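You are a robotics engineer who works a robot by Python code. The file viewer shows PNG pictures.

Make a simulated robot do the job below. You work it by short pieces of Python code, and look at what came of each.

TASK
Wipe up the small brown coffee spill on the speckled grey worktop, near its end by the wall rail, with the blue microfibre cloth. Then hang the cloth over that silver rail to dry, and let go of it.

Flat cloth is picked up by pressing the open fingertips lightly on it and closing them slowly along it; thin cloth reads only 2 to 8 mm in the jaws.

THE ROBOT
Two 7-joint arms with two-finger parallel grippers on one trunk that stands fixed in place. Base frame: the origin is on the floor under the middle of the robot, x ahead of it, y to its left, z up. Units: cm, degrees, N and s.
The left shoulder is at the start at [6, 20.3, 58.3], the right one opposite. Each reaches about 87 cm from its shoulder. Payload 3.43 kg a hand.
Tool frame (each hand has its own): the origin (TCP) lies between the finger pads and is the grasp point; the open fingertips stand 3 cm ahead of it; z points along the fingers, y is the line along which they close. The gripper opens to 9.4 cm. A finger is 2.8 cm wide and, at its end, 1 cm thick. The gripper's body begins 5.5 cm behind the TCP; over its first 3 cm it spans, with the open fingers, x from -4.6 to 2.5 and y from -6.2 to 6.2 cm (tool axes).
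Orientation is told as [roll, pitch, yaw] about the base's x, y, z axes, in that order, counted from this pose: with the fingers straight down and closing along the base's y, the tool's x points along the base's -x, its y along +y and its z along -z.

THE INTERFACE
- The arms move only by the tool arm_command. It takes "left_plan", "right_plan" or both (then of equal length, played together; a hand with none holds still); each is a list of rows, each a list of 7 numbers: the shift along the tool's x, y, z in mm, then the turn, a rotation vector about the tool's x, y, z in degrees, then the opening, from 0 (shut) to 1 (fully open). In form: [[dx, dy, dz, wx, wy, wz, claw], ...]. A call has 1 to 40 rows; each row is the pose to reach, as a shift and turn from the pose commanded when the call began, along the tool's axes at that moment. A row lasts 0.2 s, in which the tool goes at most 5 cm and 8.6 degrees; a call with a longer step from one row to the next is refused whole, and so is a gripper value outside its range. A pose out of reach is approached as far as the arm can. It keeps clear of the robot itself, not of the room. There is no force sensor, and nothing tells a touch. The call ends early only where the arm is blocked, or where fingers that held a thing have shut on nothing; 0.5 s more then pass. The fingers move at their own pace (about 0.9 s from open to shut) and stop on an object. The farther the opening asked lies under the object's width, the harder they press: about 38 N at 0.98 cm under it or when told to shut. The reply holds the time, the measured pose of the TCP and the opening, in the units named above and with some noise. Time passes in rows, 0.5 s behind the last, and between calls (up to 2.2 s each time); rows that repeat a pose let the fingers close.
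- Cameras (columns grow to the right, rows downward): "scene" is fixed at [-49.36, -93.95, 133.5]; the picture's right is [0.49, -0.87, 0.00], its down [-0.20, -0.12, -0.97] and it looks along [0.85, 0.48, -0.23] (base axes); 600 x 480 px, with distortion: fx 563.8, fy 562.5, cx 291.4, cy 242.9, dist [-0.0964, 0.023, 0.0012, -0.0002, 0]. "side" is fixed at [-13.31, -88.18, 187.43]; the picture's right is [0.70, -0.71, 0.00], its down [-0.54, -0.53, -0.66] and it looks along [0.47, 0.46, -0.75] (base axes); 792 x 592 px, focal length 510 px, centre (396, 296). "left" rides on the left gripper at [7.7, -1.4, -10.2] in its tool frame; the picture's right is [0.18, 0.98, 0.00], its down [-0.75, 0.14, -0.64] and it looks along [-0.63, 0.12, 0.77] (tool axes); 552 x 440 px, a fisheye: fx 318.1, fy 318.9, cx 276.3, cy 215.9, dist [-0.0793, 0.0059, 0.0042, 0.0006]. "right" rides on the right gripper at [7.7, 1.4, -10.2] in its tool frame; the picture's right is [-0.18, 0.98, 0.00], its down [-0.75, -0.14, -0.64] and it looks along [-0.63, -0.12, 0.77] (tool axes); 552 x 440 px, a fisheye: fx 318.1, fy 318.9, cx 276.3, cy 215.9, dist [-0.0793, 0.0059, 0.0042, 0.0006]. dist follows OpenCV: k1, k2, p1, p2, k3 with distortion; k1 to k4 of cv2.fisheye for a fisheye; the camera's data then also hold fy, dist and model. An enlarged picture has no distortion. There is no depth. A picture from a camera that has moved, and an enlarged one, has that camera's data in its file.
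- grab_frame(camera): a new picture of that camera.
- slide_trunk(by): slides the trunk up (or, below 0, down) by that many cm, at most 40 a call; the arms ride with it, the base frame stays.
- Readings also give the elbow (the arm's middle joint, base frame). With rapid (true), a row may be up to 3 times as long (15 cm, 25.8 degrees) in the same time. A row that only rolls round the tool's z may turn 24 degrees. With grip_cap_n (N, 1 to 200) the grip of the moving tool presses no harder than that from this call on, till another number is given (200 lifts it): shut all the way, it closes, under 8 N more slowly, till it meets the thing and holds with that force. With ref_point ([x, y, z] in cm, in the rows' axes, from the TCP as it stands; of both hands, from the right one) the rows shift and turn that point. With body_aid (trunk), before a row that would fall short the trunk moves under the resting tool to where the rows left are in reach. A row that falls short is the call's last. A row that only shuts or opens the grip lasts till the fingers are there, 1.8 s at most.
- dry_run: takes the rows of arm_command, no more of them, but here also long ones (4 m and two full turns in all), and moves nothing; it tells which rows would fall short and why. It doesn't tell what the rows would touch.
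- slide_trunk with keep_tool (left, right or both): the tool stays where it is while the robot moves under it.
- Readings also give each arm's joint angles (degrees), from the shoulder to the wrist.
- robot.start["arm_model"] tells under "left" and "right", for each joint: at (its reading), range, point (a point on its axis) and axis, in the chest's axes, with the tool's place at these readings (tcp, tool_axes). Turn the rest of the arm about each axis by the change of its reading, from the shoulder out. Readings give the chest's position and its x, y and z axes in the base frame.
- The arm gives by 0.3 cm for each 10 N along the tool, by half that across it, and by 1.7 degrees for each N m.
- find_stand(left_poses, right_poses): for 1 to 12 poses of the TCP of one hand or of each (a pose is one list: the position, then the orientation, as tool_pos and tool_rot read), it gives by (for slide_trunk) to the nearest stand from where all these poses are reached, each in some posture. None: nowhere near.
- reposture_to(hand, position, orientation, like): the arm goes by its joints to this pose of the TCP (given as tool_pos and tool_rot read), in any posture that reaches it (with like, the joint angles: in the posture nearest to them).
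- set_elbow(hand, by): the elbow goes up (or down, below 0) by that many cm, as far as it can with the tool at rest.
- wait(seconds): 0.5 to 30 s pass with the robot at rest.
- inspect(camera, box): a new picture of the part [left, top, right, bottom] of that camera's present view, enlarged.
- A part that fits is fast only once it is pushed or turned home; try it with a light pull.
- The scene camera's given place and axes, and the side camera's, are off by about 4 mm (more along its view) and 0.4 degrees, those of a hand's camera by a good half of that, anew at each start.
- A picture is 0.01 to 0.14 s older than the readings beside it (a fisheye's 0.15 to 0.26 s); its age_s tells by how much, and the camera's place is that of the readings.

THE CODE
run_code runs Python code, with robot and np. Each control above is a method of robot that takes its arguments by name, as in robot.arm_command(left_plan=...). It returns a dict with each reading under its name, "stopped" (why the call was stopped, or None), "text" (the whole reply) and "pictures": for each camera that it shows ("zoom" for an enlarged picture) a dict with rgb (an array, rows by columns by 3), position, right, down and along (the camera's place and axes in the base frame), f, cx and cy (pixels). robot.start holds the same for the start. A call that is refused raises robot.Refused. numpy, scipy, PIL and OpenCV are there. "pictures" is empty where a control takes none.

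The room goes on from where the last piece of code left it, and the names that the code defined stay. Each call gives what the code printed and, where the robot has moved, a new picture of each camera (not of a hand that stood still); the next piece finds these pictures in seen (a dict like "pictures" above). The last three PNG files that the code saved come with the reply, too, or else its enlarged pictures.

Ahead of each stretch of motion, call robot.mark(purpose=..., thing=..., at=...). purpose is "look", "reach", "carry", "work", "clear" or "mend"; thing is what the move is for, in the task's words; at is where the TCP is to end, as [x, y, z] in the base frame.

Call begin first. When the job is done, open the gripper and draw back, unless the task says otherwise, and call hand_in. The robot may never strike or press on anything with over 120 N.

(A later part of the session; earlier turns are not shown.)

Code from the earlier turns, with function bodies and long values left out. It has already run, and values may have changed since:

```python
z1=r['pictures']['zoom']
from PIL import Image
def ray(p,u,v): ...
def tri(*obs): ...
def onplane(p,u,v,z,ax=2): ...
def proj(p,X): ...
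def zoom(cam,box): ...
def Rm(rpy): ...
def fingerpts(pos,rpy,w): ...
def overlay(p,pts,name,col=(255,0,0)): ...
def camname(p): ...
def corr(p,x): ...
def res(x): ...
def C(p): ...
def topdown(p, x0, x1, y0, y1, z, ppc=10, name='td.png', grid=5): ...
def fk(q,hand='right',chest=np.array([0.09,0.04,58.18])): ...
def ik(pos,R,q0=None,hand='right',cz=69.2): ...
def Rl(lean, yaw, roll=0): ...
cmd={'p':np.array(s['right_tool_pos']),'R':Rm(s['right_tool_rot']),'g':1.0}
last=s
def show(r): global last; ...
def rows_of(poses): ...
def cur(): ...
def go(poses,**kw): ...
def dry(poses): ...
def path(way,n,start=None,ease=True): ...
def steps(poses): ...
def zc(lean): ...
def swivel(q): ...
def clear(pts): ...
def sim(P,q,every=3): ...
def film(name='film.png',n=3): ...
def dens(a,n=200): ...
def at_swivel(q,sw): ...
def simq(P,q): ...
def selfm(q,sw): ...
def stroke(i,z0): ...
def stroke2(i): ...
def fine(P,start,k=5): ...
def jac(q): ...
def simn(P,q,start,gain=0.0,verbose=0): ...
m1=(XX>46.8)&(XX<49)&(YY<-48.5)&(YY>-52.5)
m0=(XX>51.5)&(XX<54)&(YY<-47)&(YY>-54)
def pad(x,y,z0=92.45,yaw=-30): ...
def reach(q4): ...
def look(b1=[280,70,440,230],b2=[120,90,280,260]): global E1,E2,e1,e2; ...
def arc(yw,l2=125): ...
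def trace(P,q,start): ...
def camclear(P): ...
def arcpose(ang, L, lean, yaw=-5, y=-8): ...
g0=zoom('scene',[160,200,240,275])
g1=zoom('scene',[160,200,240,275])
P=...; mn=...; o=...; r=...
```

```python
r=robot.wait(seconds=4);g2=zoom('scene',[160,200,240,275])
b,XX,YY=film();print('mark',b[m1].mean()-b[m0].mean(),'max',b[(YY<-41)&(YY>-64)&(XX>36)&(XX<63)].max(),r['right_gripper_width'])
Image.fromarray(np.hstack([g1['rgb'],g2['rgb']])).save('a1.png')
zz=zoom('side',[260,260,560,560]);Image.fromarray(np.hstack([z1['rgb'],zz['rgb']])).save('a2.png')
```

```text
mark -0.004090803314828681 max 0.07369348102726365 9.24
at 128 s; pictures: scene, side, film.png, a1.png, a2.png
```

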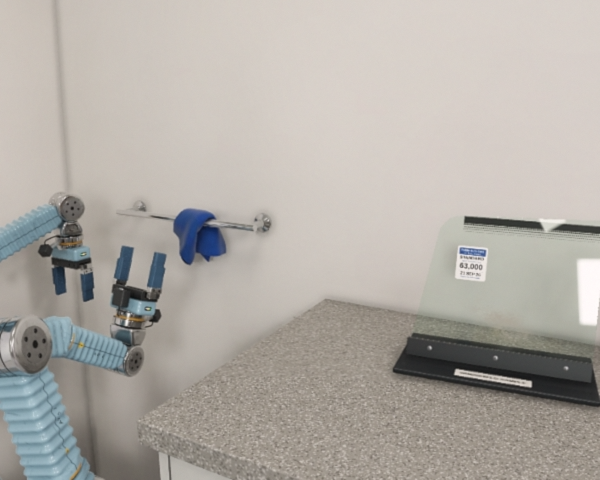

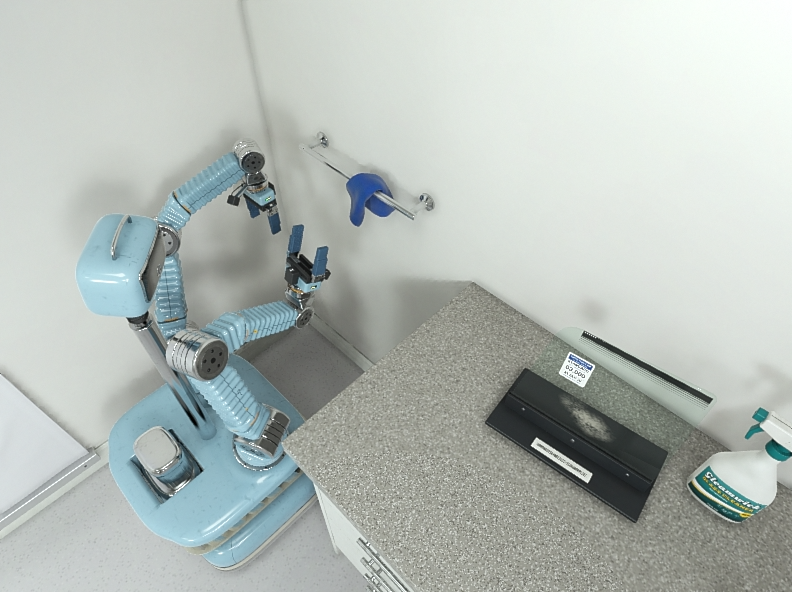

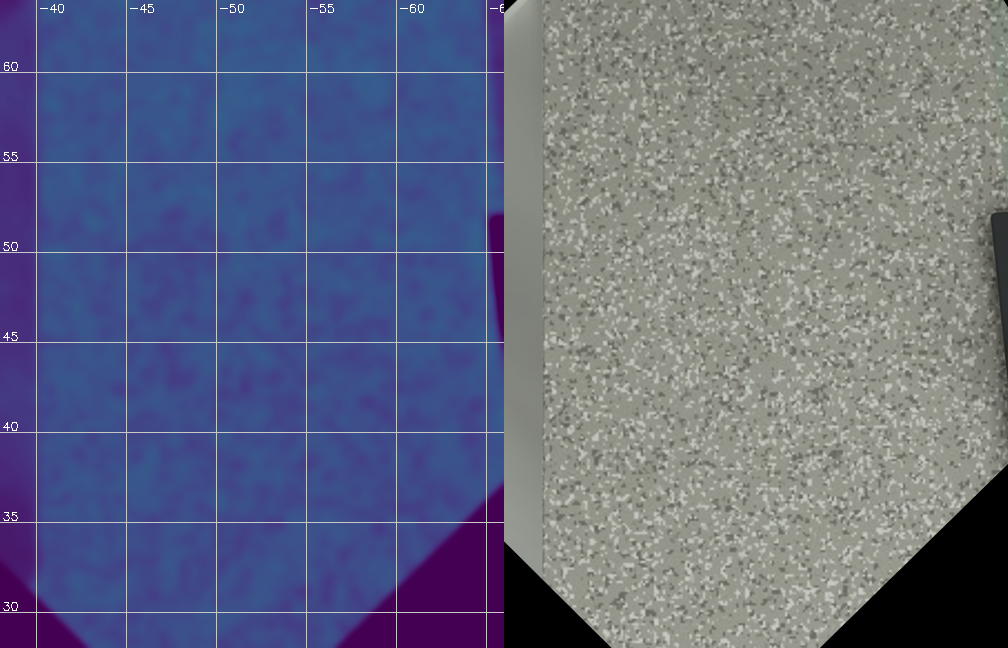

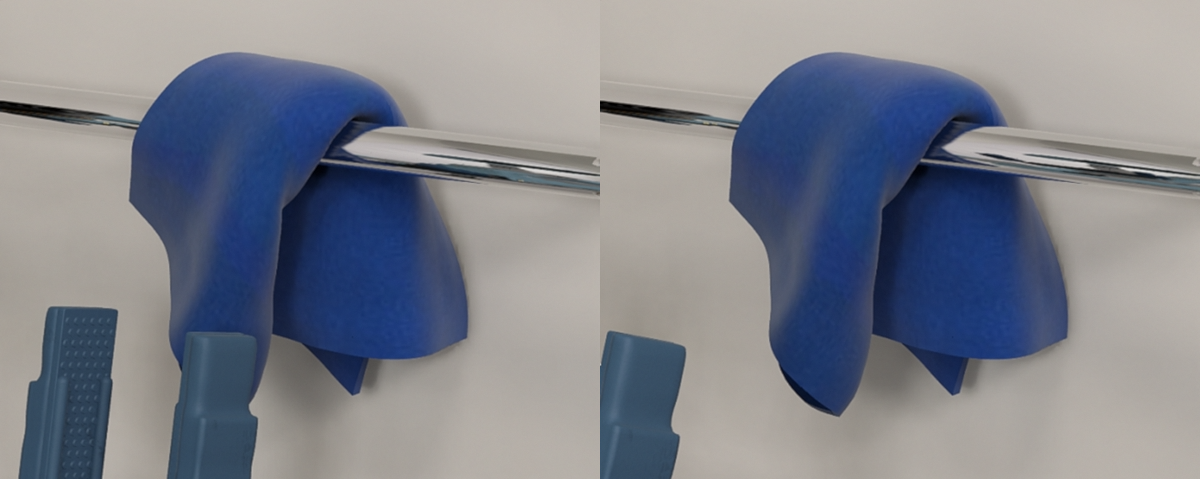

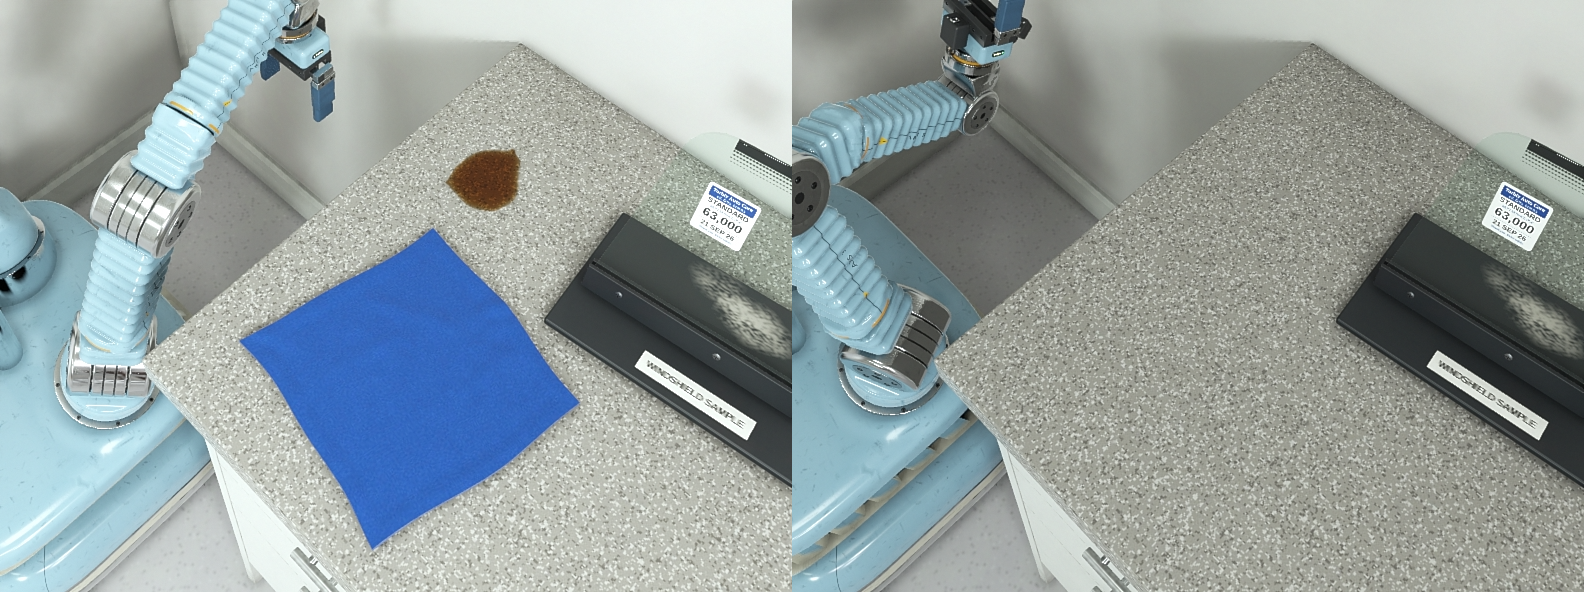

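Request:
hand_in()

```text
Handed in.
```

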